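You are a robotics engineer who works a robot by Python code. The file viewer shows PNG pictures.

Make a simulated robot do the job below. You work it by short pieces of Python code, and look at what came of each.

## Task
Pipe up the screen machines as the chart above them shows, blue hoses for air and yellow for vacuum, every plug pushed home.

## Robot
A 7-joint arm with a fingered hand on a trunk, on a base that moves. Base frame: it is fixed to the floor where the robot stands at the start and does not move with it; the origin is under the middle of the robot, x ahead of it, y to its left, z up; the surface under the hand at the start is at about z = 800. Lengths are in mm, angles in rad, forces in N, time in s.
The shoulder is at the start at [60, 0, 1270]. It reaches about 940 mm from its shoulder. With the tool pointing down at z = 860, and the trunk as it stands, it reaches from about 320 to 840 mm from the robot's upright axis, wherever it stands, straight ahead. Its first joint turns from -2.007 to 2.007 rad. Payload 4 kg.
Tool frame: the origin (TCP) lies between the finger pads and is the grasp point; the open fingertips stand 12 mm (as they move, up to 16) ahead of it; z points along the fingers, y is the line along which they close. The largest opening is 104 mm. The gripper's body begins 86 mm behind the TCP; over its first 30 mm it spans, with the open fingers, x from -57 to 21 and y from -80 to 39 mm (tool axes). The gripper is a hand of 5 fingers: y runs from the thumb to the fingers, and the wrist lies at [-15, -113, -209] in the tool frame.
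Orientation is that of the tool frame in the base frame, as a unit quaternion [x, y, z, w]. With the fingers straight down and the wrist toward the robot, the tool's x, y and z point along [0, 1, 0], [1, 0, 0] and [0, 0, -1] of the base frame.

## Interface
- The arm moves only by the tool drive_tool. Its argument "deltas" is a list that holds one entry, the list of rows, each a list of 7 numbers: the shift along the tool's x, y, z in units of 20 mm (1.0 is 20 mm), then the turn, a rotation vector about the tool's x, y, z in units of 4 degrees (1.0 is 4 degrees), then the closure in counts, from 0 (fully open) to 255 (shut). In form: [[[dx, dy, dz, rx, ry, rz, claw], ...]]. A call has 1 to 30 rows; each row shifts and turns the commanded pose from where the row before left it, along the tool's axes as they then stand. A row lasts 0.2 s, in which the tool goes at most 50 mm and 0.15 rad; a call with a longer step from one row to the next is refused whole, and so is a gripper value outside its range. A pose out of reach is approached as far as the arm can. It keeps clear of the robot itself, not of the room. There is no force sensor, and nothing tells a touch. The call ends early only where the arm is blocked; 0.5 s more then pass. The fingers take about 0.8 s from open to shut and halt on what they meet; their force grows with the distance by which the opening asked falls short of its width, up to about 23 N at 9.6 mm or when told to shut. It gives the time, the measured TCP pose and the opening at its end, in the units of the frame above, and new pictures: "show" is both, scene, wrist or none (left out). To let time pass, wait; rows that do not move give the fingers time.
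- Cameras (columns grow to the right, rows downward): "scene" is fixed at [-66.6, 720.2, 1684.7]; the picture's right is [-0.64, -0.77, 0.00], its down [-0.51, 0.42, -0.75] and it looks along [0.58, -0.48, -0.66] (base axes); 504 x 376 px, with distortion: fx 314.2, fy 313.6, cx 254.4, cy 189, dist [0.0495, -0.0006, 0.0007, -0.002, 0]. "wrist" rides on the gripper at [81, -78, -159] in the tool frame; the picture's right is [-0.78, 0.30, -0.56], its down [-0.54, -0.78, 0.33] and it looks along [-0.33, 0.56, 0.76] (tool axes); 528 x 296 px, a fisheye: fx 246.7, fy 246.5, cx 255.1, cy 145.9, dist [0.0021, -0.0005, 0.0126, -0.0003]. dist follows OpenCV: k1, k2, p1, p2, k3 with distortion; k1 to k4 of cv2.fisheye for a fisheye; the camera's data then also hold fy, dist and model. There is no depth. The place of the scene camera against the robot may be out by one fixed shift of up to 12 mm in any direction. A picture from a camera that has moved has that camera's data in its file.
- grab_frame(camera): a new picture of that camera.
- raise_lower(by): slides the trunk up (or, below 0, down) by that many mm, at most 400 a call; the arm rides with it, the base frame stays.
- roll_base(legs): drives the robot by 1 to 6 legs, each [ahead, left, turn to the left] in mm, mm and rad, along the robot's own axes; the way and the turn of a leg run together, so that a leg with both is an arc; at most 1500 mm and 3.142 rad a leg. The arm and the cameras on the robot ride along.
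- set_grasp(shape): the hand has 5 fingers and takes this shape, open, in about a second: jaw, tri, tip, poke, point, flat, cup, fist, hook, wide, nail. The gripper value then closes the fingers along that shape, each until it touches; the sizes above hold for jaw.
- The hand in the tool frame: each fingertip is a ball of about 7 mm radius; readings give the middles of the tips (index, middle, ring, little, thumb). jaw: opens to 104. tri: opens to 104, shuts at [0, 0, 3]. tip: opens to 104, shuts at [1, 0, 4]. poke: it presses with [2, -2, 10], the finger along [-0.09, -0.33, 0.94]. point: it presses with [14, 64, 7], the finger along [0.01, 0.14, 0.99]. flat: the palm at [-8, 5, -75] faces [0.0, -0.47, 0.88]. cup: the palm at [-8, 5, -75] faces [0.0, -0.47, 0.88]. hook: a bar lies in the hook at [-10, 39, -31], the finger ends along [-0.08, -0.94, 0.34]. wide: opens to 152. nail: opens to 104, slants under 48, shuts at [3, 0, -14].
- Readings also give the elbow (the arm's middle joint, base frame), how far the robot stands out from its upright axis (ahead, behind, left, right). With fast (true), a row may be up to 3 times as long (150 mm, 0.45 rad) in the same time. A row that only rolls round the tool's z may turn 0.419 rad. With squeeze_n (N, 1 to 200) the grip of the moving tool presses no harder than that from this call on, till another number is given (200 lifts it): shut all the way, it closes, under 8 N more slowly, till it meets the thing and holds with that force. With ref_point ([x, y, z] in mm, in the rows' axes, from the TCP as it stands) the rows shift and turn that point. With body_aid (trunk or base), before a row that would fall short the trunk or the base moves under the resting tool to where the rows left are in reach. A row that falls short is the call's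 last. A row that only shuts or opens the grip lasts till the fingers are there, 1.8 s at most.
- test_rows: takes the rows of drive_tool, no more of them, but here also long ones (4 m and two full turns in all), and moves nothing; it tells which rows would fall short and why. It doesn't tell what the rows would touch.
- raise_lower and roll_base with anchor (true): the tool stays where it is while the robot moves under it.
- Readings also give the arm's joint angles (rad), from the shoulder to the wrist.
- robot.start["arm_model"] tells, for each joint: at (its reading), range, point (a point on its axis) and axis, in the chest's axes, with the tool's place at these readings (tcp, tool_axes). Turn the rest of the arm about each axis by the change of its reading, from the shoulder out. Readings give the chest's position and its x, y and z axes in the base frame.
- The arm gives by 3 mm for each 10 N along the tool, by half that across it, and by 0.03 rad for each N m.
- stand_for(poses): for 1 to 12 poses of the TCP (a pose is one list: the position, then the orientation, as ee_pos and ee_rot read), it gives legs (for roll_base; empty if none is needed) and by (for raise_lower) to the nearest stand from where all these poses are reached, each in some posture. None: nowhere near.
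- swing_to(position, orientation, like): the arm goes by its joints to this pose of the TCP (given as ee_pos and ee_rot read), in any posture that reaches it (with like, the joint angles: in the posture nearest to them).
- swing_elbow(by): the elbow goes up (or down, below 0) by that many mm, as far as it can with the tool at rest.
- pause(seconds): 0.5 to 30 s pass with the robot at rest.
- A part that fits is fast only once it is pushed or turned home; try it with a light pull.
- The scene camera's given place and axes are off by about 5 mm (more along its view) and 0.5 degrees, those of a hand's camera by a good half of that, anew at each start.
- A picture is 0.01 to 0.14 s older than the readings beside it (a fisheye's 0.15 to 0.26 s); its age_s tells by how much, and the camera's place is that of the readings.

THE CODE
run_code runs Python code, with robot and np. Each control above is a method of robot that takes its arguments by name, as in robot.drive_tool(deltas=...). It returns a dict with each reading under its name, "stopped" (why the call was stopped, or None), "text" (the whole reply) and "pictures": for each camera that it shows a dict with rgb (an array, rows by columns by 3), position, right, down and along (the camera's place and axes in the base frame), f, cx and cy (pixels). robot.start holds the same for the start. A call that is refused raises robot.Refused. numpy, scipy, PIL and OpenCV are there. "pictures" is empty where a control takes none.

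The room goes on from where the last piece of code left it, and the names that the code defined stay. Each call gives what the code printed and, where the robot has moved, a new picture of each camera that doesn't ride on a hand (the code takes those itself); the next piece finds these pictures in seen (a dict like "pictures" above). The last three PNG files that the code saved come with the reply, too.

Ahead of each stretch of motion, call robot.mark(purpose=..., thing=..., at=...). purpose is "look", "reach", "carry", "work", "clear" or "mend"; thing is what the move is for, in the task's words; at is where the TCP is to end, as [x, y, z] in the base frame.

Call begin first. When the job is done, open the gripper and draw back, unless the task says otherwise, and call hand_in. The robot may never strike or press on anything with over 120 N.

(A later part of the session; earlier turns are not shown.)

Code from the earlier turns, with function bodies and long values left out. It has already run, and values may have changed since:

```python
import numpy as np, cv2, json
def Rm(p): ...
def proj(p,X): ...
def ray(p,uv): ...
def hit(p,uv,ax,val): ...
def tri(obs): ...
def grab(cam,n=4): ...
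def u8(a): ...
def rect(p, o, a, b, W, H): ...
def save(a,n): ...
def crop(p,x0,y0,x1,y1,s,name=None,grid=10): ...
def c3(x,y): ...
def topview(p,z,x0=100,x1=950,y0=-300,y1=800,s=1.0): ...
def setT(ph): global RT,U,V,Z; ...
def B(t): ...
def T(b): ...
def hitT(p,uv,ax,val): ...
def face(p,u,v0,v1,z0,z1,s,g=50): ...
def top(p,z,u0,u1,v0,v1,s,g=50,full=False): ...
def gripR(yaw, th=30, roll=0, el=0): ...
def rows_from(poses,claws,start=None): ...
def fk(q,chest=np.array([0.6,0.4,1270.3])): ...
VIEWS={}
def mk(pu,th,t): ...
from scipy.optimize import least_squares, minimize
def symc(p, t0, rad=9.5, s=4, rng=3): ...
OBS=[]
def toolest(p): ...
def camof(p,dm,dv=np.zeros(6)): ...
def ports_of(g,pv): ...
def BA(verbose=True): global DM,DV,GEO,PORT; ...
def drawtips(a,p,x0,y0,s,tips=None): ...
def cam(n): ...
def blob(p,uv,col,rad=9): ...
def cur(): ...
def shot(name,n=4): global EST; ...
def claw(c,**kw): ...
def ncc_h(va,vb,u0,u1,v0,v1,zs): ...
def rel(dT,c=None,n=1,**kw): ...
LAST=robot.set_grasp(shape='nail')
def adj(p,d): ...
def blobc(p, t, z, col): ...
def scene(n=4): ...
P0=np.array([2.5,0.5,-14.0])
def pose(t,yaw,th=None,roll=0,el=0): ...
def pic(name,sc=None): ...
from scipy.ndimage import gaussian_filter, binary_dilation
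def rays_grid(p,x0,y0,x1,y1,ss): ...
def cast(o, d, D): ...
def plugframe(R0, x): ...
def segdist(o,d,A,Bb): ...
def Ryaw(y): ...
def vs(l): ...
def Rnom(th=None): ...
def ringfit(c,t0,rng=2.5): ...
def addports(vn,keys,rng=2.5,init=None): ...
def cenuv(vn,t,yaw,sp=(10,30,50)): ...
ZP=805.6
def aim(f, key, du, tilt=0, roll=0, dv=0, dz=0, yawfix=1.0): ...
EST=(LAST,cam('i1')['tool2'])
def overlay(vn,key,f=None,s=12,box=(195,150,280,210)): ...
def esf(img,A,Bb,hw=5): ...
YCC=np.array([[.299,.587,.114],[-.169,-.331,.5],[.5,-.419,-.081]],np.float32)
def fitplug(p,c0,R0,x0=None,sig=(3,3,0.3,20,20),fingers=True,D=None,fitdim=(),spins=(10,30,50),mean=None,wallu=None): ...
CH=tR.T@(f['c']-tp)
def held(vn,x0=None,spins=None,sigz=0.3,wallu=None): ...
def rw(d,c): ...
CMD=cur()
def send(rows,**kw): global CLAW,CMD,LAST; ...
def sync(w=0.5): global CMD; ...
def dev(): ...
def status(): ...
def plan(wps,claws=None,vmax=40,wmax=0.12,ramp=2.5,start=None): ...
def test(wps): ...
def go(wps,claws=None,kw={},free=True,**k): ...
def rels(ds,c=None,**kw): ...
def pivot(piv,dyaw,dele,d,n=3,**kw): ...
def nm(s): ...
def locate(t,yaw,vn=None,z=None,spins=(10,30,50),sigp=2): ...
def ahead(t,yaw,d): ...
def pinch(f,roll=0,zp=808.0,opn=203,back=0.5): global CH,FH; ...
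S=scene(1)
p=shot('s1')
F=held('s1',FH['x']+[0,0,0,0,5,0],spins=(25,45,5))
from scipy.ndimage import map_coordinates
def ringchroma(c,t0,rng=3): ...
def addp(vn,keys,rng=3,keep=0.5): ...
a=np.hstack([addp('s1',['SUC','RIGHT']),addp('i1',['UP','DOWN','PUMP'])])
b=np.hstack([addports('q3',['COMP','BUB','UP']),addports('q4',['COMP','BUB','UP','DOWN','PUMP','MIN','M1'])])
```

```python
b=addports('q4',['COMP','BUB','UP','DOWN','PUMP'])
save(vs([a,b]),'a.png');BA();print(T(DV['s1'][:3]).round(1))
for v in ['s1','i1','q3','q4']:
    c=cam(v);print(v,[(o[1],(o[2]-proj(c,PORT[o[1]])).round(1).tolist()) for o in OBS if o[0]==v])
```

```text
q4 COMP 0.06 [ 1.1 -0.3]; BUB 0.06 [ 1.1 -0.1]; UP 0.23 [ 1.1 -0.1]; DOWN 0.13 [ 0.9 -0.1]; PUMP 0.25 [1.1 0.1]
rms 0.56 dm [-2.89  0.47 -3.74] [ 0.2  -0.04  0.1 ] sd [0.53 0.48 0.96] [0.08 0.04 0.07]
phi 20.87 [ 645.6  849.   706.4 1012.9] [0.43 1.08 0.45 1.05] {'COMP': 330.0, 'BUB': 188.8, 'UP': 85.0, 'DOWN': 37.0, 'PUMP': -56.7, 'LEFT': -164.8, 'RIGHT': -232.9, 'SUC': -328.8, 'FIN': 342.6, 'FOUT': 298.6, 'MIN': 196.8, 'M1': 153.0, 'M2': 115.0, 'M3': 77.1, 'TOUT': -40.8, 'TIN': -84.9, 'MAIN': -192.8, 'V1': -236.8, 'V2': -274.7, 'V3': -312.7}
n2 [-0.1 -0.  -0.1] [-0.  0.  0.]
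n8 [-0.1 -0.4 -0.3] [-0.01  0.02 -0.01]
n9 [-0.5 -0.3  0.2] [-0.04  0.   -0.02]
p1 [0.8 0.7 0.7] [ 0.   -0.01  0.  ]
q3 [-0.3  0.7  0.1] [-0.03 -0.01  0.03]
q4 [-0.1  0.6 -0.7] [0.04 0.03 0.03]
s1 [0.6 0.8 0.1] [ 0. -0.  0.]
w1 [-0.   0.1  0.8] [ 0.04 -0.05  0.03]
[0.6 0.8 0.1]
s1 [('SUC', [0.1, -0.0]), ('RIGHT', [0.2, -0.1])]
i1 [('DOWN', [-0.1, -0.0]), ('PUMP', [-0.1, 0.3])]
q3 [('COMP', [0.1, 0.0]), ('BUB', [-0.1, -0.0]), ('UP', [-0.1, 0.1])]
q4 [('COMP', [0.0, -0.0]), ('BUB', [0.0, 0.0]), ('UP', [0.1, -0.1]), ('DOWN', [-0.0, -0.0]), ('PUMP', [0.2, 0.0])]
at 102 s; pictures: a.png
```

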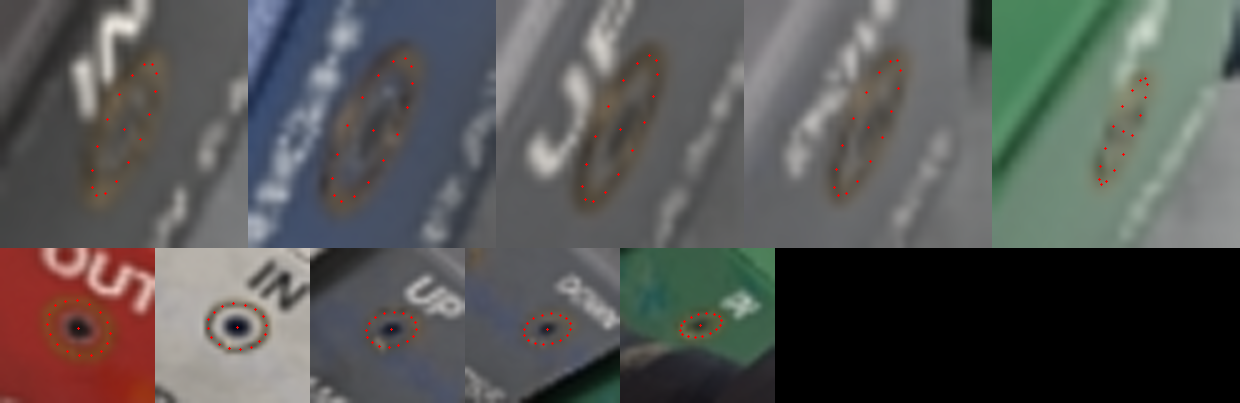

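```python
setT(GEO[0])
def setCH(n=-3.4):
    global CH
    q=Rnom().T@(CH-P0);q[2]=n;CH=P0+Rnom()@q
def approach(f,key,du=-5,tilt=0,roll=0,**k):
    global EST,CMD
    go([aim(f,key,du,tilt,roll,**k)],vmax=16,wmax=0.06,ramp=1.5)
def resync(vn,w=1.0):
    global EST
    EST=(LAST,cam(vn)['tool2']);sync(w)
def check(key,f0,wall=True):
    vn=nm('k');shot(vn);f=held(vn,f0['x'],wallu=T(PORT[key])[0]-1.5 if wall else None);f['vn']=vn
    f['e']=T(f['tip']-PORT[key]);print('   tip-port',f['e'].round(1),'centre-port',T(f['c']-PORT[key]).round(1))
    save(np.vstack([overlay(vn,key,f),cv2.resize(f['img'],(1020,int(f['img'].shape[0]*1020/f['img'].shape[1])))]),'a.png');return f
setCH();F=held('s1',F['x']*[1,1,0,1,1,1]);resync('s1')
approach(F,'SUC',tilt=0.5)
F=check('SUC',F)
```

```text
s1 x [ 1.3  0.8  0.1  4.4  8.7 28.9] sd [0.4 0.6] cost 0.33 tip [ 606.  -324.5  853.4] centre [ 580.4 -326.5  849.5] yaw 4.4 el 8.8
t 103.9 pinch [ 612.9 -334.6  850.8] yaw -4.4 el -8.2 roll -1.0 gap 3.9 dev [-0.5 -2.8 -1.5] [-0.34  0.11  0.03] q [-0.618, 1.515, -1.143, 1.34, 1.019, 0.527, 0.958] [4.0, 8.5, -13.3] [2.1, -13.5, -14.7]
k3 x [ 1.1  0.5 -0.1  4.7  6.5 29.6] sd [0.4 0.7] cost 0.46 tip [ 640.  -331.3  846.3] centre [ 614.  -331.5  847.1] yaw 0.3 el -1.7
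   tip-port [-5.6 -2.5 -2.6] centre-port [-31.6  -2.6  -1.9]
at 104 s; pictures: scene, a.png
```

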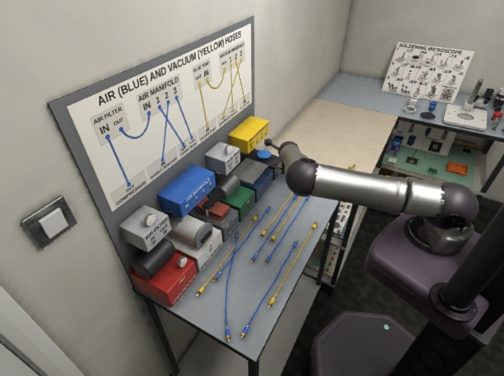

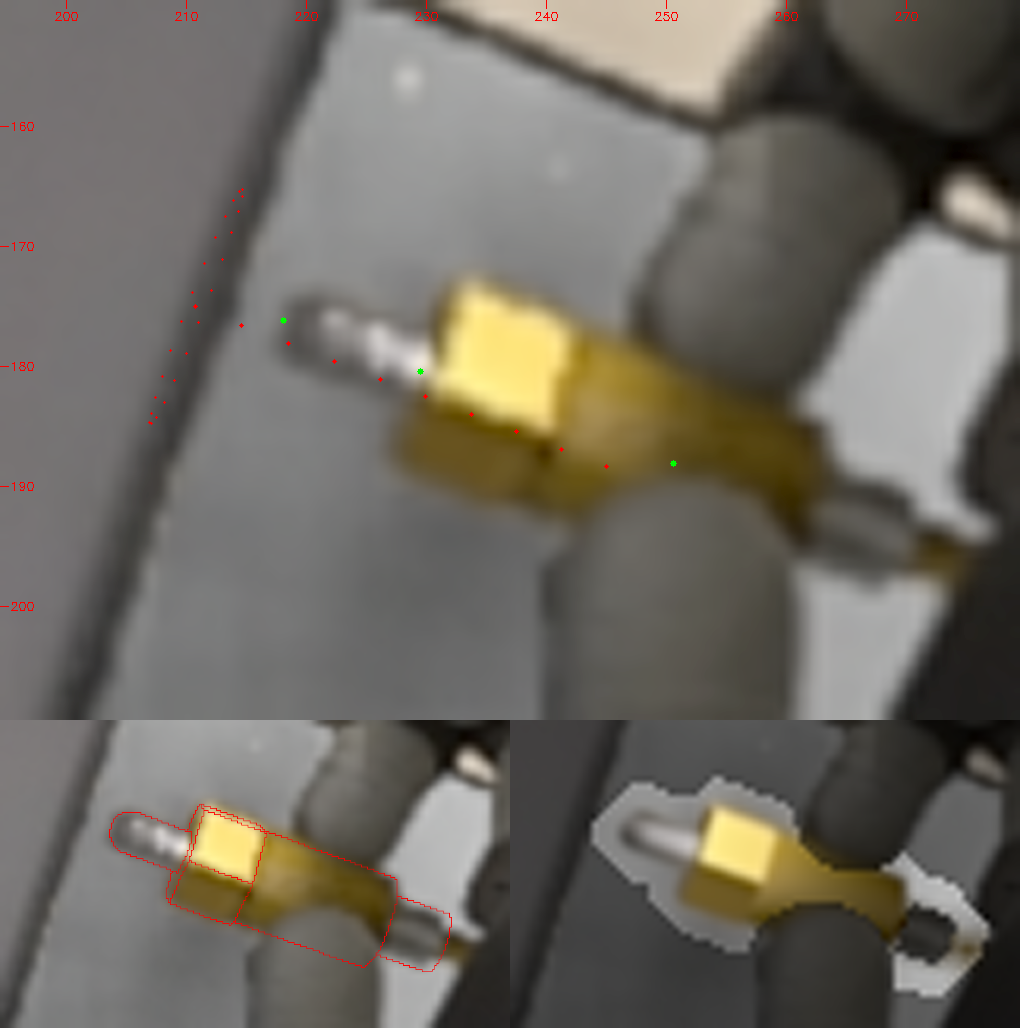

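```python
ZT=799.6
HM=np.zeros((296,528),np.uint8)
cv2.fillPoly(HM,[np.array([(212,168),(246,160),(252,148),(275,116),(312,96),(335,102),(380,132),(428,182),(470,184),(528,192),(528,296),(355,296),(355,232),(325,236),(280,268),(255,262),(224,240),(228,200),(212,188)])],1)
HM[:,:6]=1;HM[:,-14:]=1;HM[:4]=1;HM[-4:]=1
def vo(va,vb,show=False,apply=True,planes=None):
    A=cam(va);Bc=camof(VIEWS[vb],DM);pts=[];ims=[]
    cc=T(Bc['position'])
    for z,reg in (planes or [(ZT,lambda u,v:((u<640)|(v<-385))&(u>np.where(v<-385,290,360))&(v<392))]):
        s=1.25;u0,u1,v0,v1=int(cc[0]-260),int(cc[0]+120),int(cc[1]-360),int(cc[1]+140)
        def prep(c):
            g=top(c,z,u0,u1,v0,v1,s,g=0).astype(np.float32).mean(2);m=dict(c);m['rgb']=np.repeat(((1-HM)*255)[...,None],3,2);ok=top(m,z,u0,u1,v0,v1,s,g=0)[...,0]>250
            g=np.log(g+10);return gaussian_filter(g,0.8)-gaussian_filter(g,3.0),ok
        ga,oa=prep(A);gb,ob=prep(Bc);jj,ii=np.mgrid[:ga.shape[0],:ga.shape[1]];uu=u1-jj/s;vv=v1-ii/s
        ok=cv2.erode((oa&ob&reg(uu,vv)).astype(np.uint8),np.ones((13,13),np.uint8))
        fs=cv2.goodFeaturesToTrack(ga.astype(np.float32),120,0.0008,9,mask=ok,blockSize=7)
        vis=cv2.cvtColor(u8(128+ga*700),cv2.COLOR_GRAY2RGB)
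        for x,y in (fs[:,0].astype(int) if fs is not None else []):
            h=6;r=6
            if min(x,y)<h+r or y+h+r>=ga.shape[0] or x+h+r>=ga.shape[1]: continue
            m=cv2.matchTemplate(gb[y-h-r:y+h+r+1,x-h-r:x+h+r+1].astype(np.float32),ga[y-h:y+h+1,x-h:x+h+1].astype(np.float32),cv2.TM_CCOEFF_NORMED)
            j,i=np.unravel_index(m.argmax(),m.shape)
            if m.max()<0.75 or not(0<i<2*r and 0<j<2*r): continue
            Hh=-np.array([[m[j,i+1]-2*m[j,i]+m[j,i-1],(m[j+1,i+1]+m[j-1,i-1]-m[j+1,i-1]-m[j-1,i+1])/4],[0,m[j+1,i]-2*m[j,i]+m[j-1,i]]]);Hh[1,0]=Hh[0,1]
            if np.linalg.eigvalsh(Hh)[0]<0.03: continue
            d=np.linalg.solve(Hh,[(m[j,i+1]-m[j,i-1])/2,(m[j+1,i]-m[j-1,i])/2])+[i-r,j-r]
            pts.append((B([u1-y/s,v1-x/s,z]),proj(Bc,B([u1-(y+d[1])/s,v1-(x+d[0])/s,z]))));cv2.circle(vis,(int(x),int(y)),7,(255,0,0),1);cv2.line(vis,(int(x),int(y)),(int(x+4*d[0]),int(y+4*d[1])),(0,255,0),1)
        ims.append(vis)
    if show: save(cv2.resize(vs(ims),None,fx=2,fy=2),'b.png')
    if len(pts)<4: print('vo: few points',len(pts));return
    X=np.array([p[0] for p in pts]);uv=np.array([p[1] for p in pts])
    o=least_squares(lambda d:np.r_[((proj(camof(VIEWS[vb],DM,d),X)-uv)/0.35).ravel(),d[:3]/1.0,d[3:]/0.0012],np.zeros(6),x_scale=[1,1,1,.002,.002,.002],loss='cauchy')
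    sd=np.sqrt(np.diag(np.linalg.inv(o.jac.T@o.jac)));print('vo',len(pts),'pts, inl',int((np.abs(o.fun[:-6])<1.5).mean()*100),'d',T(o.x[:3]).round(1),np.degrees(T(o.x[3:])).round(2),'sd',sd[:3].round(1))
    if apply: DV[vb]=o.x
vo('s1',F['vn'],show=True)
```

```text
vo 24 pts, inl 95 d [ 0.3  1.5 -0.3] [0.02 0.   0.11] sd [0.2 0.2 0.3]
at 104 s; pictures: b.png
```

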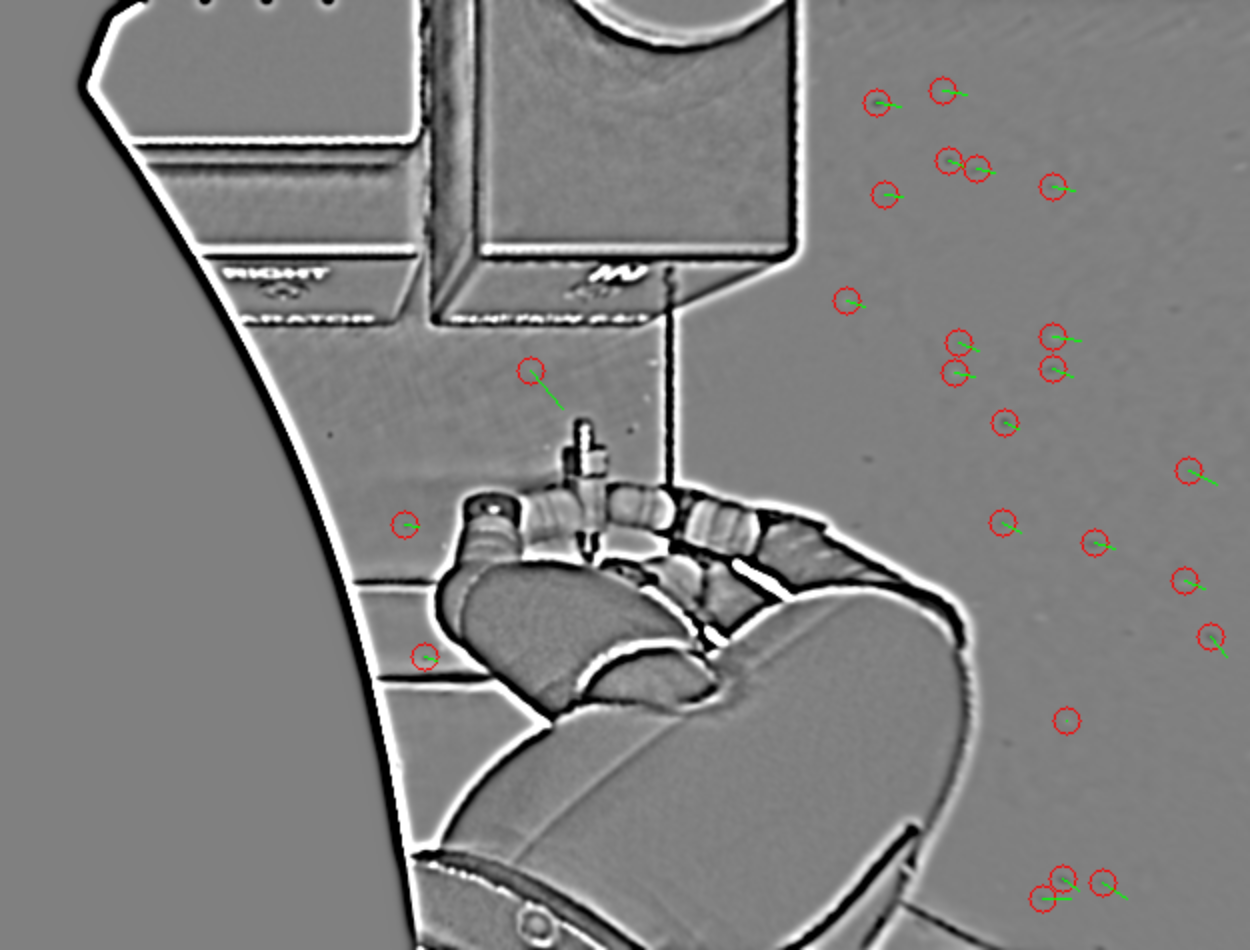

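```python
def check(key,f0,ref,wall=True,planes=None):
    vn=nm('k');shot(vn)
    if ref: vo(ref,vn,planes=planes)
    global EST
    EST=(LAST,cam(vn)['tool2'])
    f=held(vn,f0['x'],wallu=T(PORT[key])[0]-1.5 if wall else None);f['vn']=vn
    f['e']=T(f['tip']-PORT[key]);print('   tip-port',f['e'].round(1),'centre-port',T(f['c']-PORT[key]).round(1),'dev',dev()[0])
    save(np.vstack([overlay(vn,key,f),cv2.resize(f['img'],(1020,int(f['img'].shape[0]*1020/f['img'].shape[1])))]),'a.png');return f
resync(F['vn'])
mk('work','yellow hose plug into suction pad IN',[632,-332,853])
rels([[1.5,1.0,2.4],[2.5,0,0],[2.5,0,0],[2.5,0,0],[2,0,0]])
F=check('SUC',F,'s1')
```

```text
t 105.5 pinch [ 621.7 -334.   853.9] yaw -4.6 el -8.3 roll -0.9 gap 3.8 dev [-2.6 -2.4  1. ] [ 0.05  0.13 -0.23] q [-0.611, 1.527, -1.161, 1.302, 1.002, 0.555, 0.99] [4.7, 8.1, -12.5] [2.2, -11.3, -15.0]
vo 28 pts, inl 89 d [-0.4 -0.  -0.2] [0.01 0.01 0.01] sd [0.3 0.3 0.4]
k4 x [ 0.2  0.2  0.2  8.2  5.9 25.6] sd [0.4 0.6] cost 0.51 tip [ 648.1 -328.7  849.4] centre [ 622.2 -330.4  850.5] yaw 3.8 el -2.4
   tip-port [2.5 0.2 0.4] centre-port [-23.4  -1.6   1.5] dev [-2.3 -1.2  0.8]
at 106 s; pictures: scene, a.png
```

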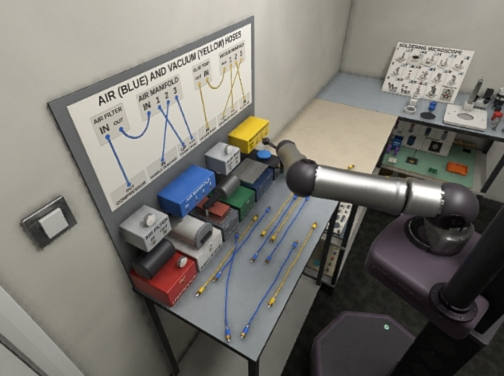

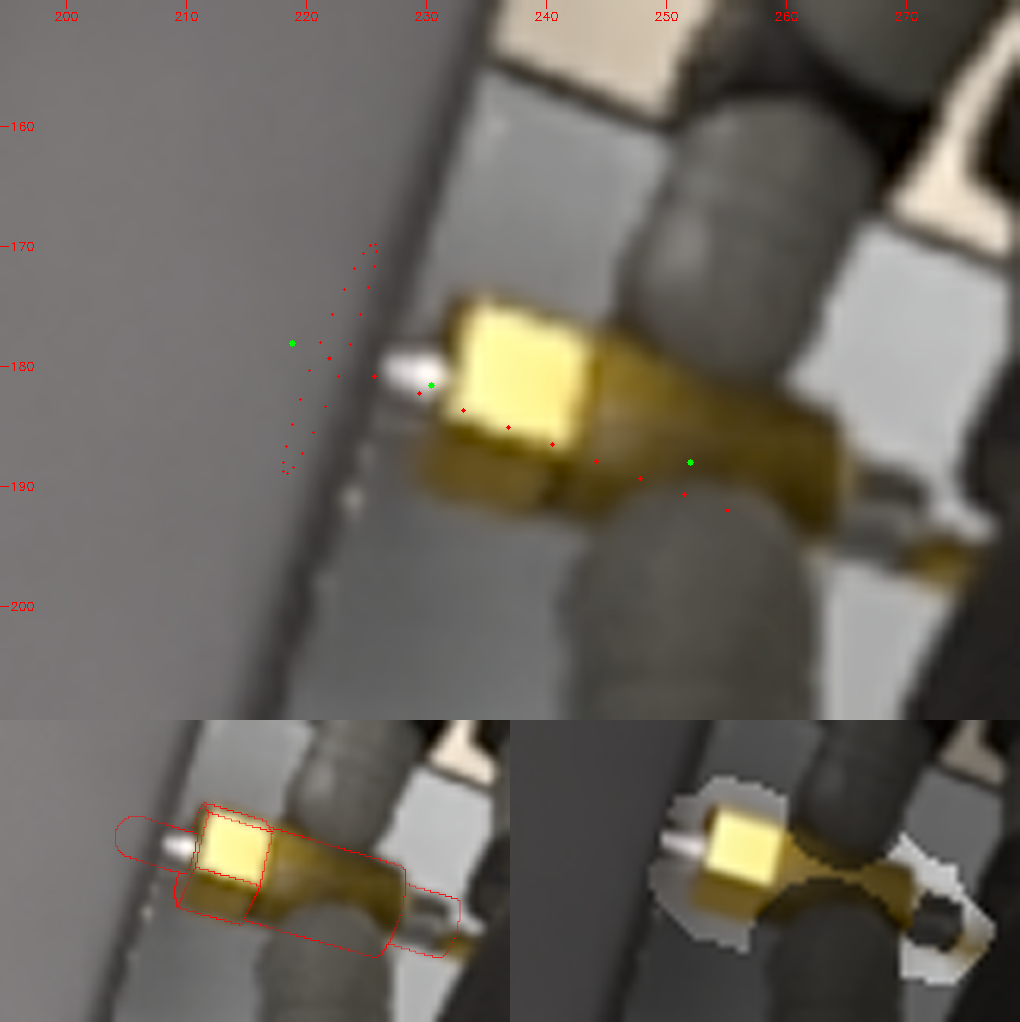

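```python
rels([[0.5,1.7,-1.1],[2,0,0],[2,0,0],[2,0,0],[2,0,0],[0,0,0]])
F=check('SUC',F,'s1')
```

```text
t 107.0 pinch [ 626.4 -332.   849.4] yaw -4.7 el -8.5 roll -1.0 gap 3.8 dev [-6.5 -2.1 -2.4] [-0.02  0.27 -0.37] q [-0.607, 1.543, -1.169, 1.276, 0.993, 0.571, 1.018] [3.2, 8.6, -13.6] [0.5, -12.2, -16.1]
vo 23 pts, inl 91 d [-0.2  0.8  0.4] [0.   0.01 0.01] sd [0.3 0.4 0.4]
k5 x [-1.  -0.4 -0.   5.3  9.8 28.3] sd [0.6 0.9] cost 0.58 tip [ 650.5 -329.6  848. ] centre [ 624.5 -329.9  847.4] yaw 0.6 el 1.4
   tip-port [ 4.9 -0.8 -0.9] centre-port [-21.1  -1.   -1.6] dev [-7.2 -1.9 -1.1]
at 107 s; pictures: scene, a.png
```

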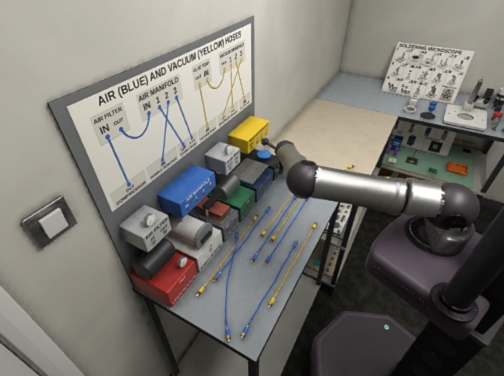

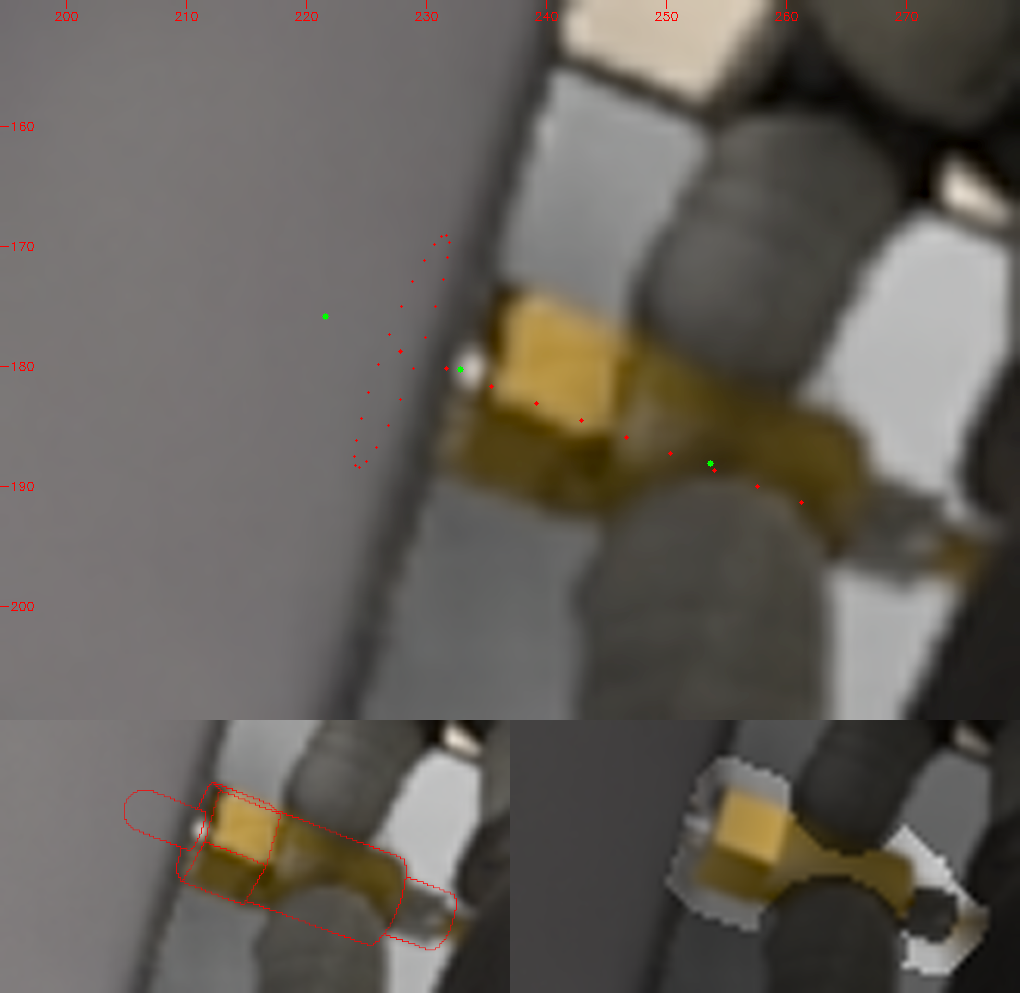

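```python
rels([[0,0.8,1.3],[0,0.8,0.8],[0,-0.8,0],[0,0,-0.6],[0,0,0]])
F=check('SUC',F,'s1')
```

```text
t 108.3 pinch [ 629.2 -332.   851.7] yaw -4.6 el -8.4 roll -0.9 gap 3.5 dev [-3.7 -2.9 -1.6] [ 0.07  0.25 -0.24] q [-0.607, 1.541, -1.173, 1.271, 0.99, 0.578, 1.021] [3.2, 8.6, -13.6] [1.2, -11.8, -15.7]
vo 26 pts, inl 90 d [0.5 1.7 0.2] [-0.   -0.01 -0.07] sd [0.4 0.3 0.4]
k6 x [-1.4 -0.2  0.2  0.2  2.  29.5] sd [0.6 1.1] cost 0.73 tip [ 653.5 -330.6  846.3] centre [ 627.8 -328.6  849.2] yaw -4.4 el -6.4
   tip-port [ 8.  -1.8 -2.7] centre-port [-17.8   0.2   0.2] dev [-3.5 -1.7 -1.1]
at 108 s; pictures: scene, a.png
```

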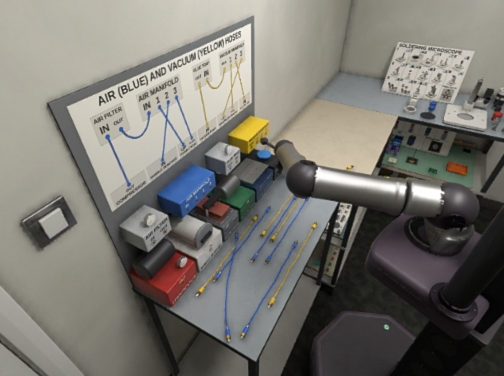

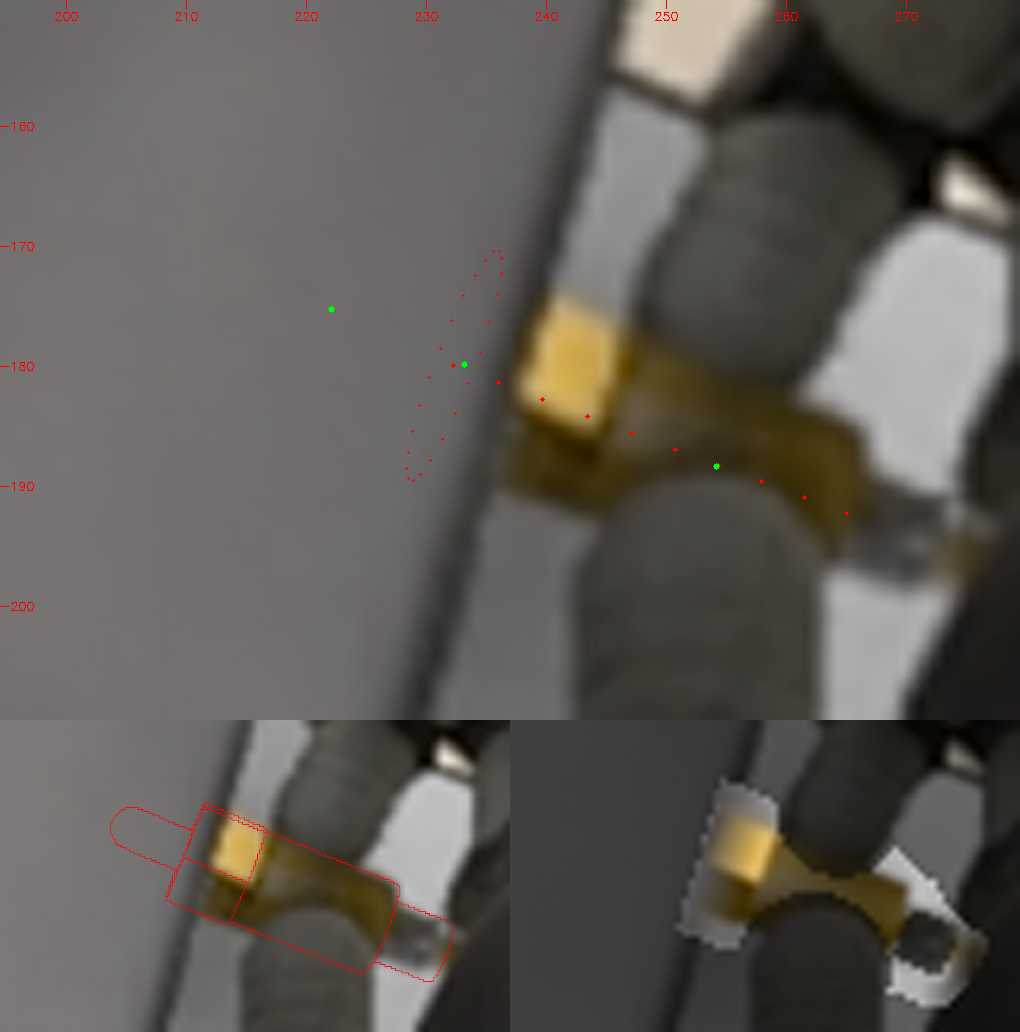

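```python
rels([[2,0,0.3],[2,0,0.3],[0,0,0]])
F=check('SUC',F,'s1')
```

```text
t 109.1 pinch [ 630.6 -331.7  853. ] yaw -4.6 el -8.4 roll -0.8 gap 3.5 dev [-6.3 -2.6 -0.9] [ 0.2   0.22 -0.34] q [-0.604, 1.545, -1.175, 1.26, 0.986, 0.583, 1.028] [3.2, 8.6, -13.6] [1.3, -12.3, -14.8]
vo 18 pts, inl 94 d [-0.6  1.  -0. ] [0.01 0.02 0.01] sd [0.3 0.4 0.4]
k7 x [-1.5 -0.1 -0.  -1.5 -1.1 30.8] sd [0.6 1.1] cost 0.75 tip [ 653.3 -331.2  844.9] centre [ 627.8 -328.4  849.2] yaw -6.2 el -9.6
   tip-port [ 7.7 -2.3 -4.1] centre-port [-17.8   0.4   0.2] dev [-7.4 -1.6 -1.5]
at 109 s; pictures: scene, a.png
```

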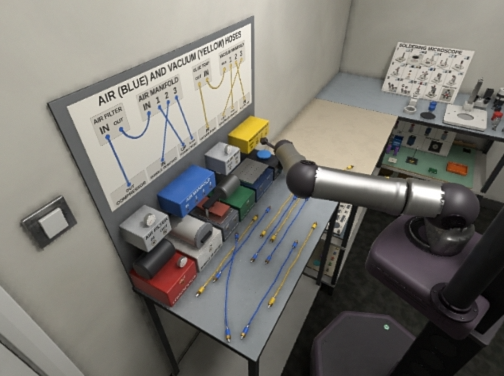

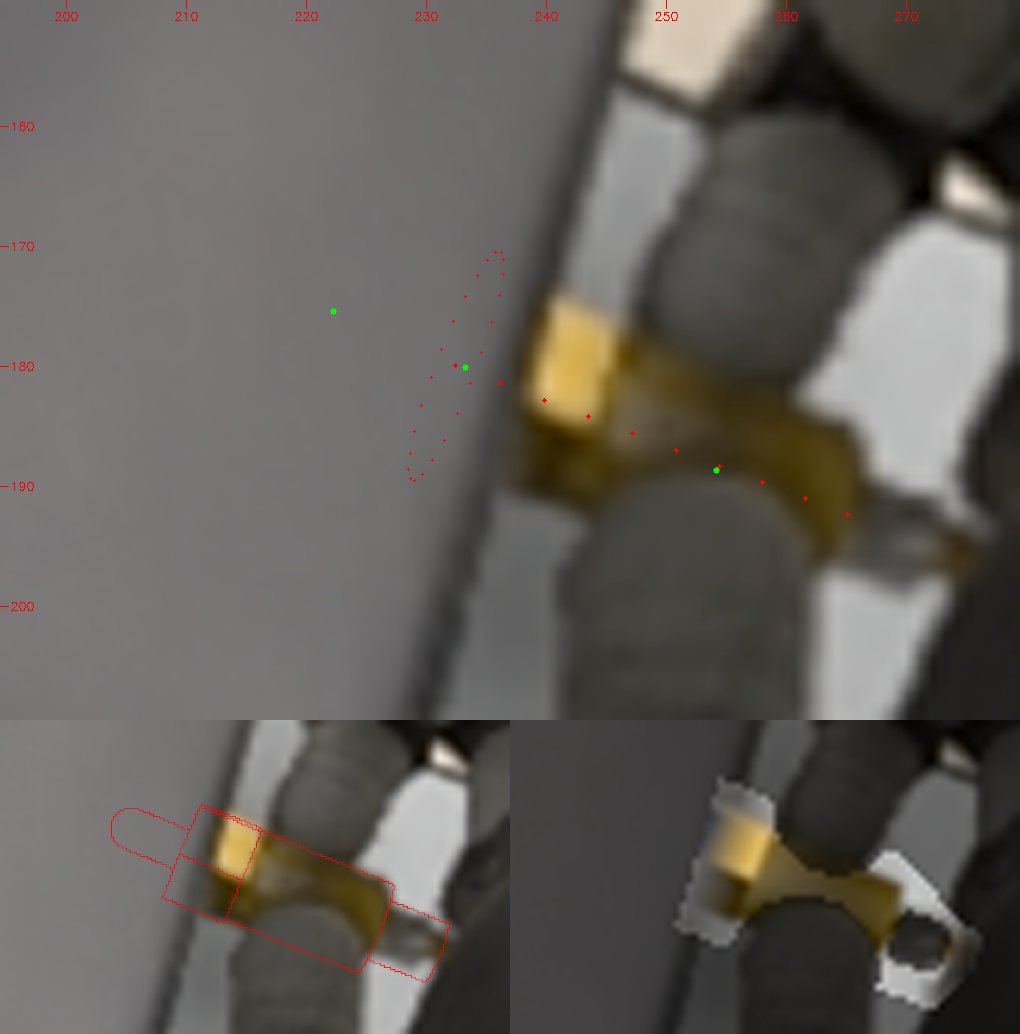

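```python
def seated(vn,key,spins=(10,30,50)):
    c=cam(vn);t=T(PORT[key]);cu=T(c['position'])[0]
    f=fitplug(c,PORT[key]-17*U,Ryaw(0),sig=(3,3,.2,2,1),spins=spins,wallu=t[0]-0.8-max(0,cu-t[0])*0.22);print(vn,key,'centre-port',T(f['c']-PORT[key]).round(1),f['x'].round(1),'cost %.2f'%f['cost']);return f
vo('i1','r1');f=seated('r1','DOWN');save(f['img'],'c.png')
rels([[0,0,-1.2],[0,-1.0,0],[0,0,1.2],[0,0.8,0.3],[0,0,0]])
F=check('SUC',dict(x=F['x']*[1,1,1,0,0,1]+[0,0,0,4,8,0]),'s1')
```

```text
vo 9 pts, inl 100 d [ 3.1 -1.3  0.3] [ 0.01 -0.    0.02] sd [0.3 0.4 0.5]
r1 DOWN centre-port [-15.1  -0.    0.1] [ 1.9 -0.   0.1 -1.3  0.2 33.5] cost 0.42
t 110.1 pinch [ 630.7 -331.8  853.2] yaw -4.6 el -8.4 roll -0.8 gap 3.5 dev [-6.1 -2.5 -1. ] [ 0.2   0.22 -0.34] q [-0.604, 1.543, -1.175, 1.262, 0.986, 0.583, 1.026] [3.2, 8.6, -13.6] [1.3, -12.3, -14.8]
vo 22 pts, inl 97 d [-0.   0.2 -0.5] [0.01 0.03 0.02] sd [0.3 0.5 0.4]
k8 x [-1.4 -0.   0.   2.   4.7 30.8] sd [0.6 1.2] cost 0.76 tip [ 654.5 -330.5  847.3] centre [ 628.6 -329.3  849. ] yaw -2.5 el -3.8
   tip-port [ 8.9 -1.6 -1.7] centre-port [-17.   -0.5   0. ] dev [-6.6 -2.3 -2.1]
at 110 s; pictures: scene, c.png, a.png
```

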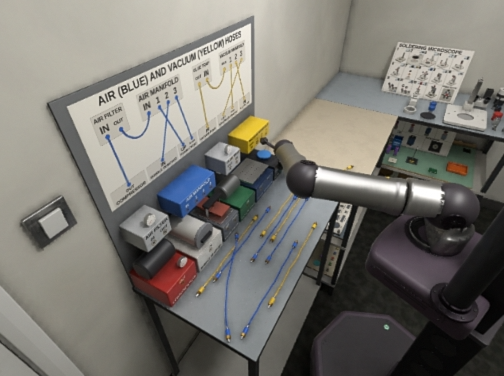

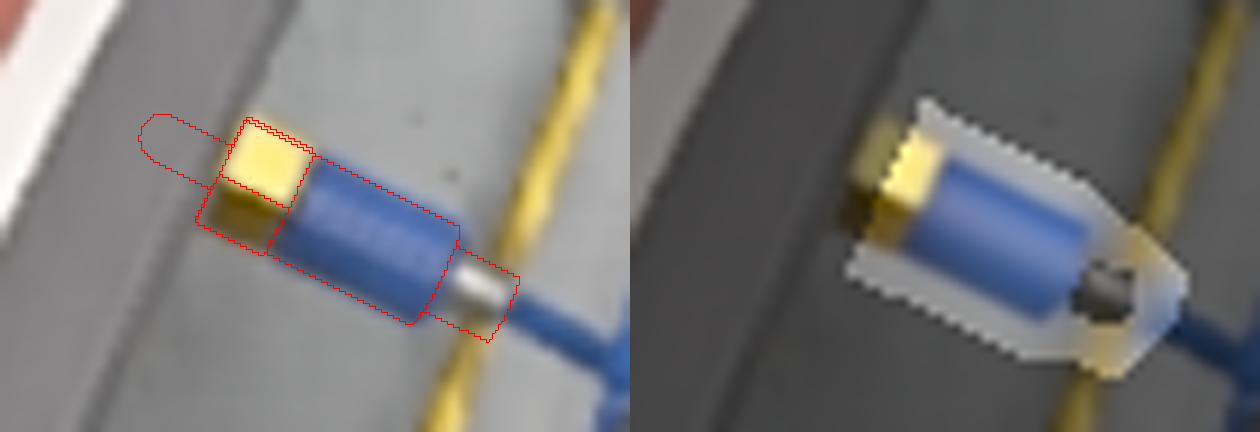

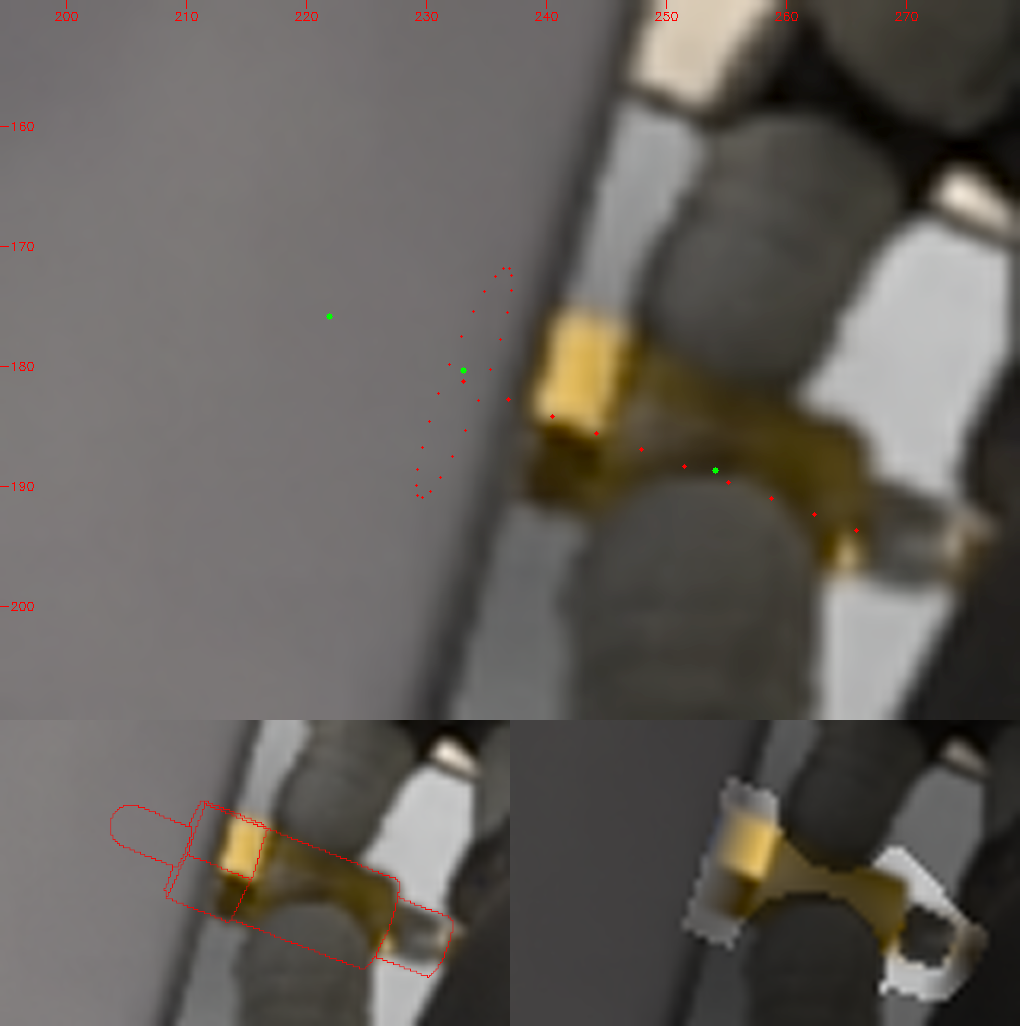

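```python
def release(up=(-28,6,52),opn=203,pull=1.5,n=(0,0,1)):
    d=dev()[0];n=np.array(n,float)
    rels([[d[0]*0.6,d[1]*0.3,d[2]*0.3],[d[0]*0.4-pull,0,0],[0,0,0]],c=255)
    a=dev()[0];e=np.array(up,float)-10*n
    rels([[pull,0,0],[0,0,0],10*n+[-1,0,0],e*0.35,e*0.45,e*0.2],c=opn);sync(0.7)
mk('clear','yellow hose plug in suction pad IN',[595,-326,905])
release(up=(-32,6,52))
vn=nm('r');shot(vn);vo('s1',vn);f=seated(vn,'SUC');save(f['img'],'a.png');crop(cam(vn),0,0,528,296,3,'b.png',grid=20)
```

```text
t 111.0 pinch [ 628.7 -332.   852.3] yaw -4.5 el -8.2 roll -1.1 gap 3.4 dev [-0.1 -2.  -1.3] [-0.1   0.05 -0.13] q [-0.609, 1.532, -1.164, 1.283, 0.99, 0.564, 1.009] [3.2, 8.6, -13.6] [1.5, -12.0, -15.6]
t 112.9 pinch [ 598.2 -325.4  904.9] yaw -4.4 el -8.4 roll -0.7 gap 21.6 dev [ 0.9 -1.4 -0.7] [ 0.28  0.19 -0.09] q [-0.667, 1.379, -1.169, 1.459, 0.981, 0.555, 0.883] [2.2, 17.6, -12.7] [2.4, -19.1, -14.5]
vo 21 pts, inl 88 d [-0.4  0.2 -1.5] [0.01 0.01 0.03] sd [0.2 0.3 0.5]
r9 SUC centre-port [-17.2   0.4   0.1] [-0.2  0.4  0.1 -1.7 -0.2 31.4] cost 0.38
at 113 s; pictures: scene, a.png, b.png
```

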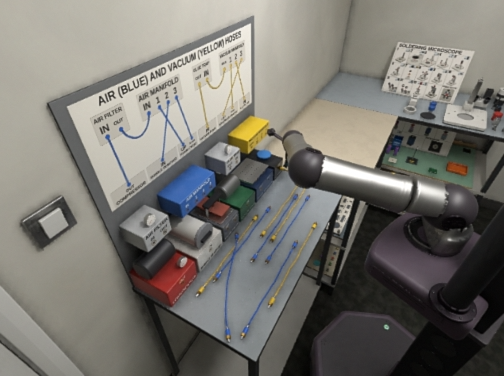

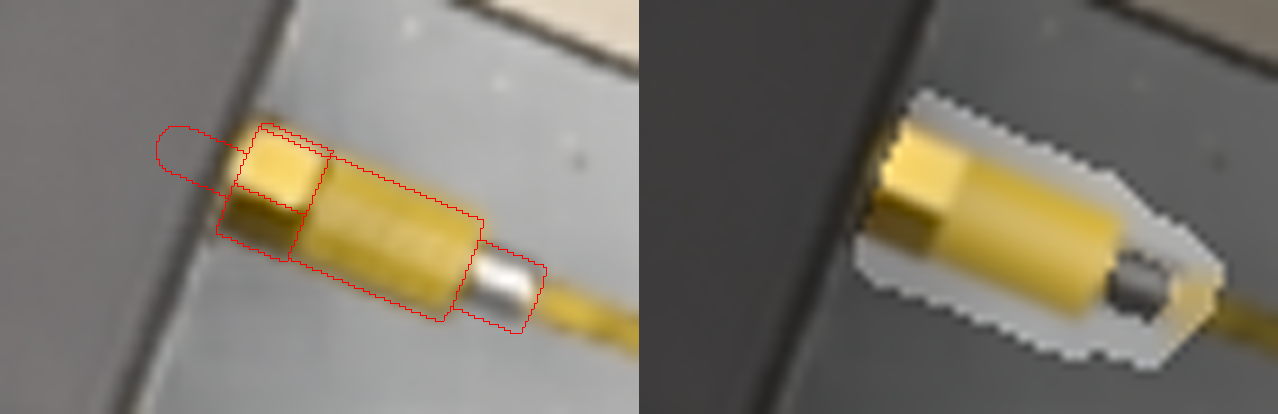

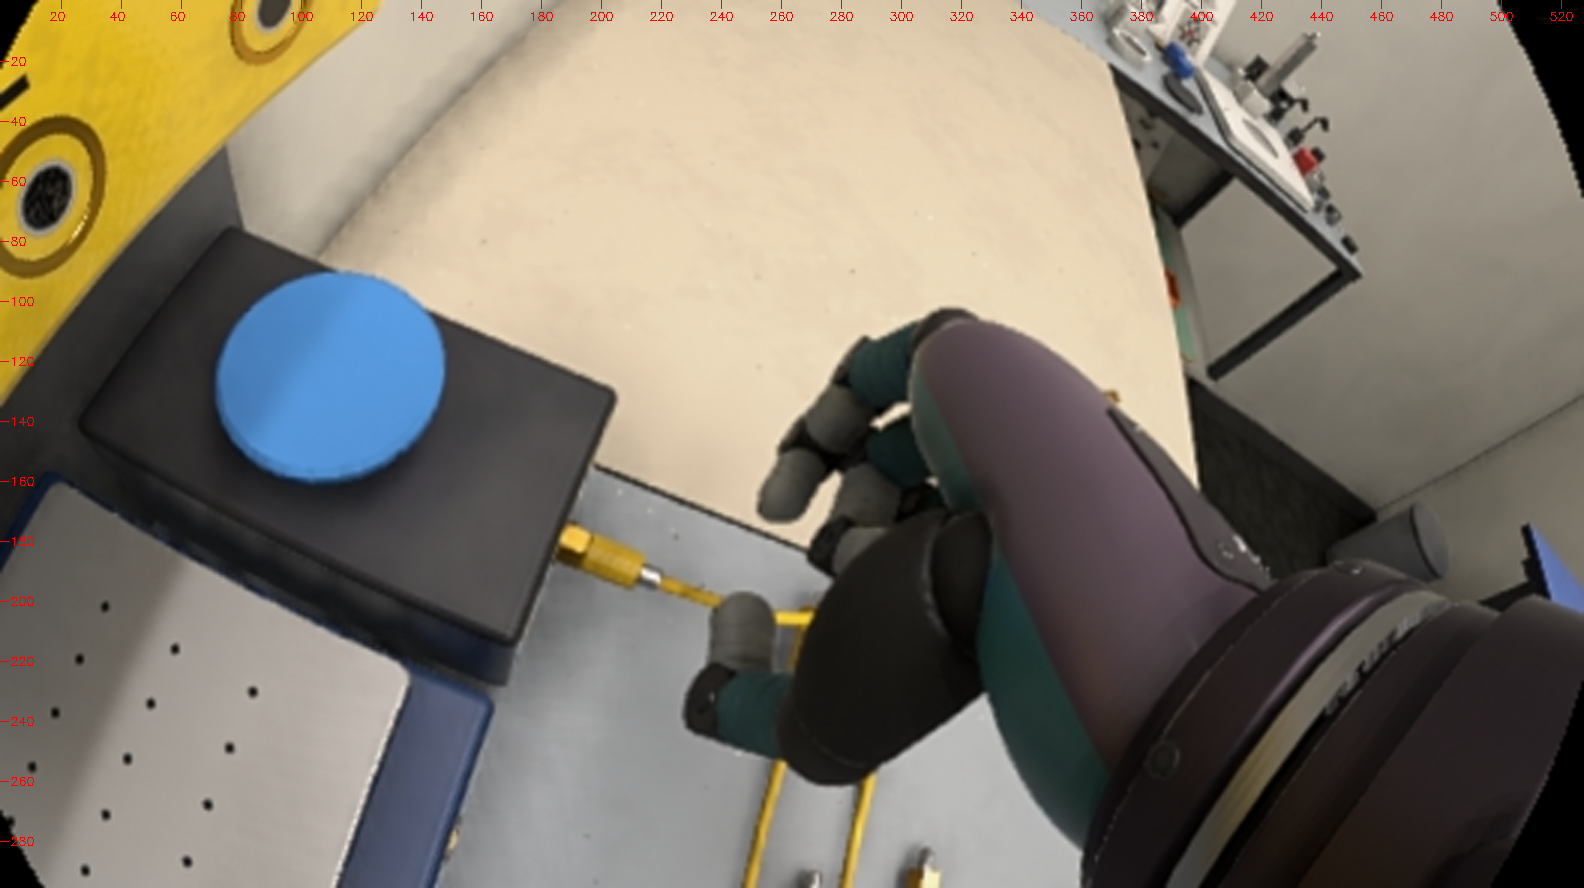

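```python
c=cam('s1');a=hitT(c,c3(1224,335),2,ZP);b=hitT(c,c3(1170,438),2,803);print(a,b,np.degrees(np.arctan2(*(a-b)[1::-1])))
c=cam(vn);print(hitT(c,c3(1110,394),2,ZP))
k=addports(vn,['V2'],rng=6);save(k,'c.png')
t=hitT(c,c3(1110,394),2,ZP);yw=-118;t=ahead(t,yw,-24)
mk('reach','second plug of the yellow hose',[*t,808])
go([pose([520,-420,915],-50),pose([t[0]+8,t[1]+12,875],-108),pose([*t,850],yw)],[203]*3,vmax=38)
v2=nm('h');p=shot(v2);crop(p,0,0,528,296,3,'b.png',grid=20);save(top(p,ZP,int(t[0])-60,int(t[0])+80,int(t[1])-70,int(t[1])+90,6,g=10),'a.png')
```

```text
[ 367.09254019 -572.59362861  805.6       ] [ 411.96011317 -478.2144155   803.        ] -115.4262634979554
[ 376.59031092 -555.52882006  805.6       ]
r9 V2 0.08 [ 4.9 -0.5]
t 118.0 pinch [ 388.1 -533.9  849.8] yaw -118.1 el -0.3 roll 0.1 gap 21.6 dev [ 0.2  0.4 -0.2] [ 0.21 -0.19 -0.13] q [0.262, 1.721, -1.4, 0.351, 0.869, 1.81, 2.768] [2.2, 17.6, -12.7] [2.4, -19.1, -14.5]
at 118 s; pictures: scene, c.png, b.png, a.png
```

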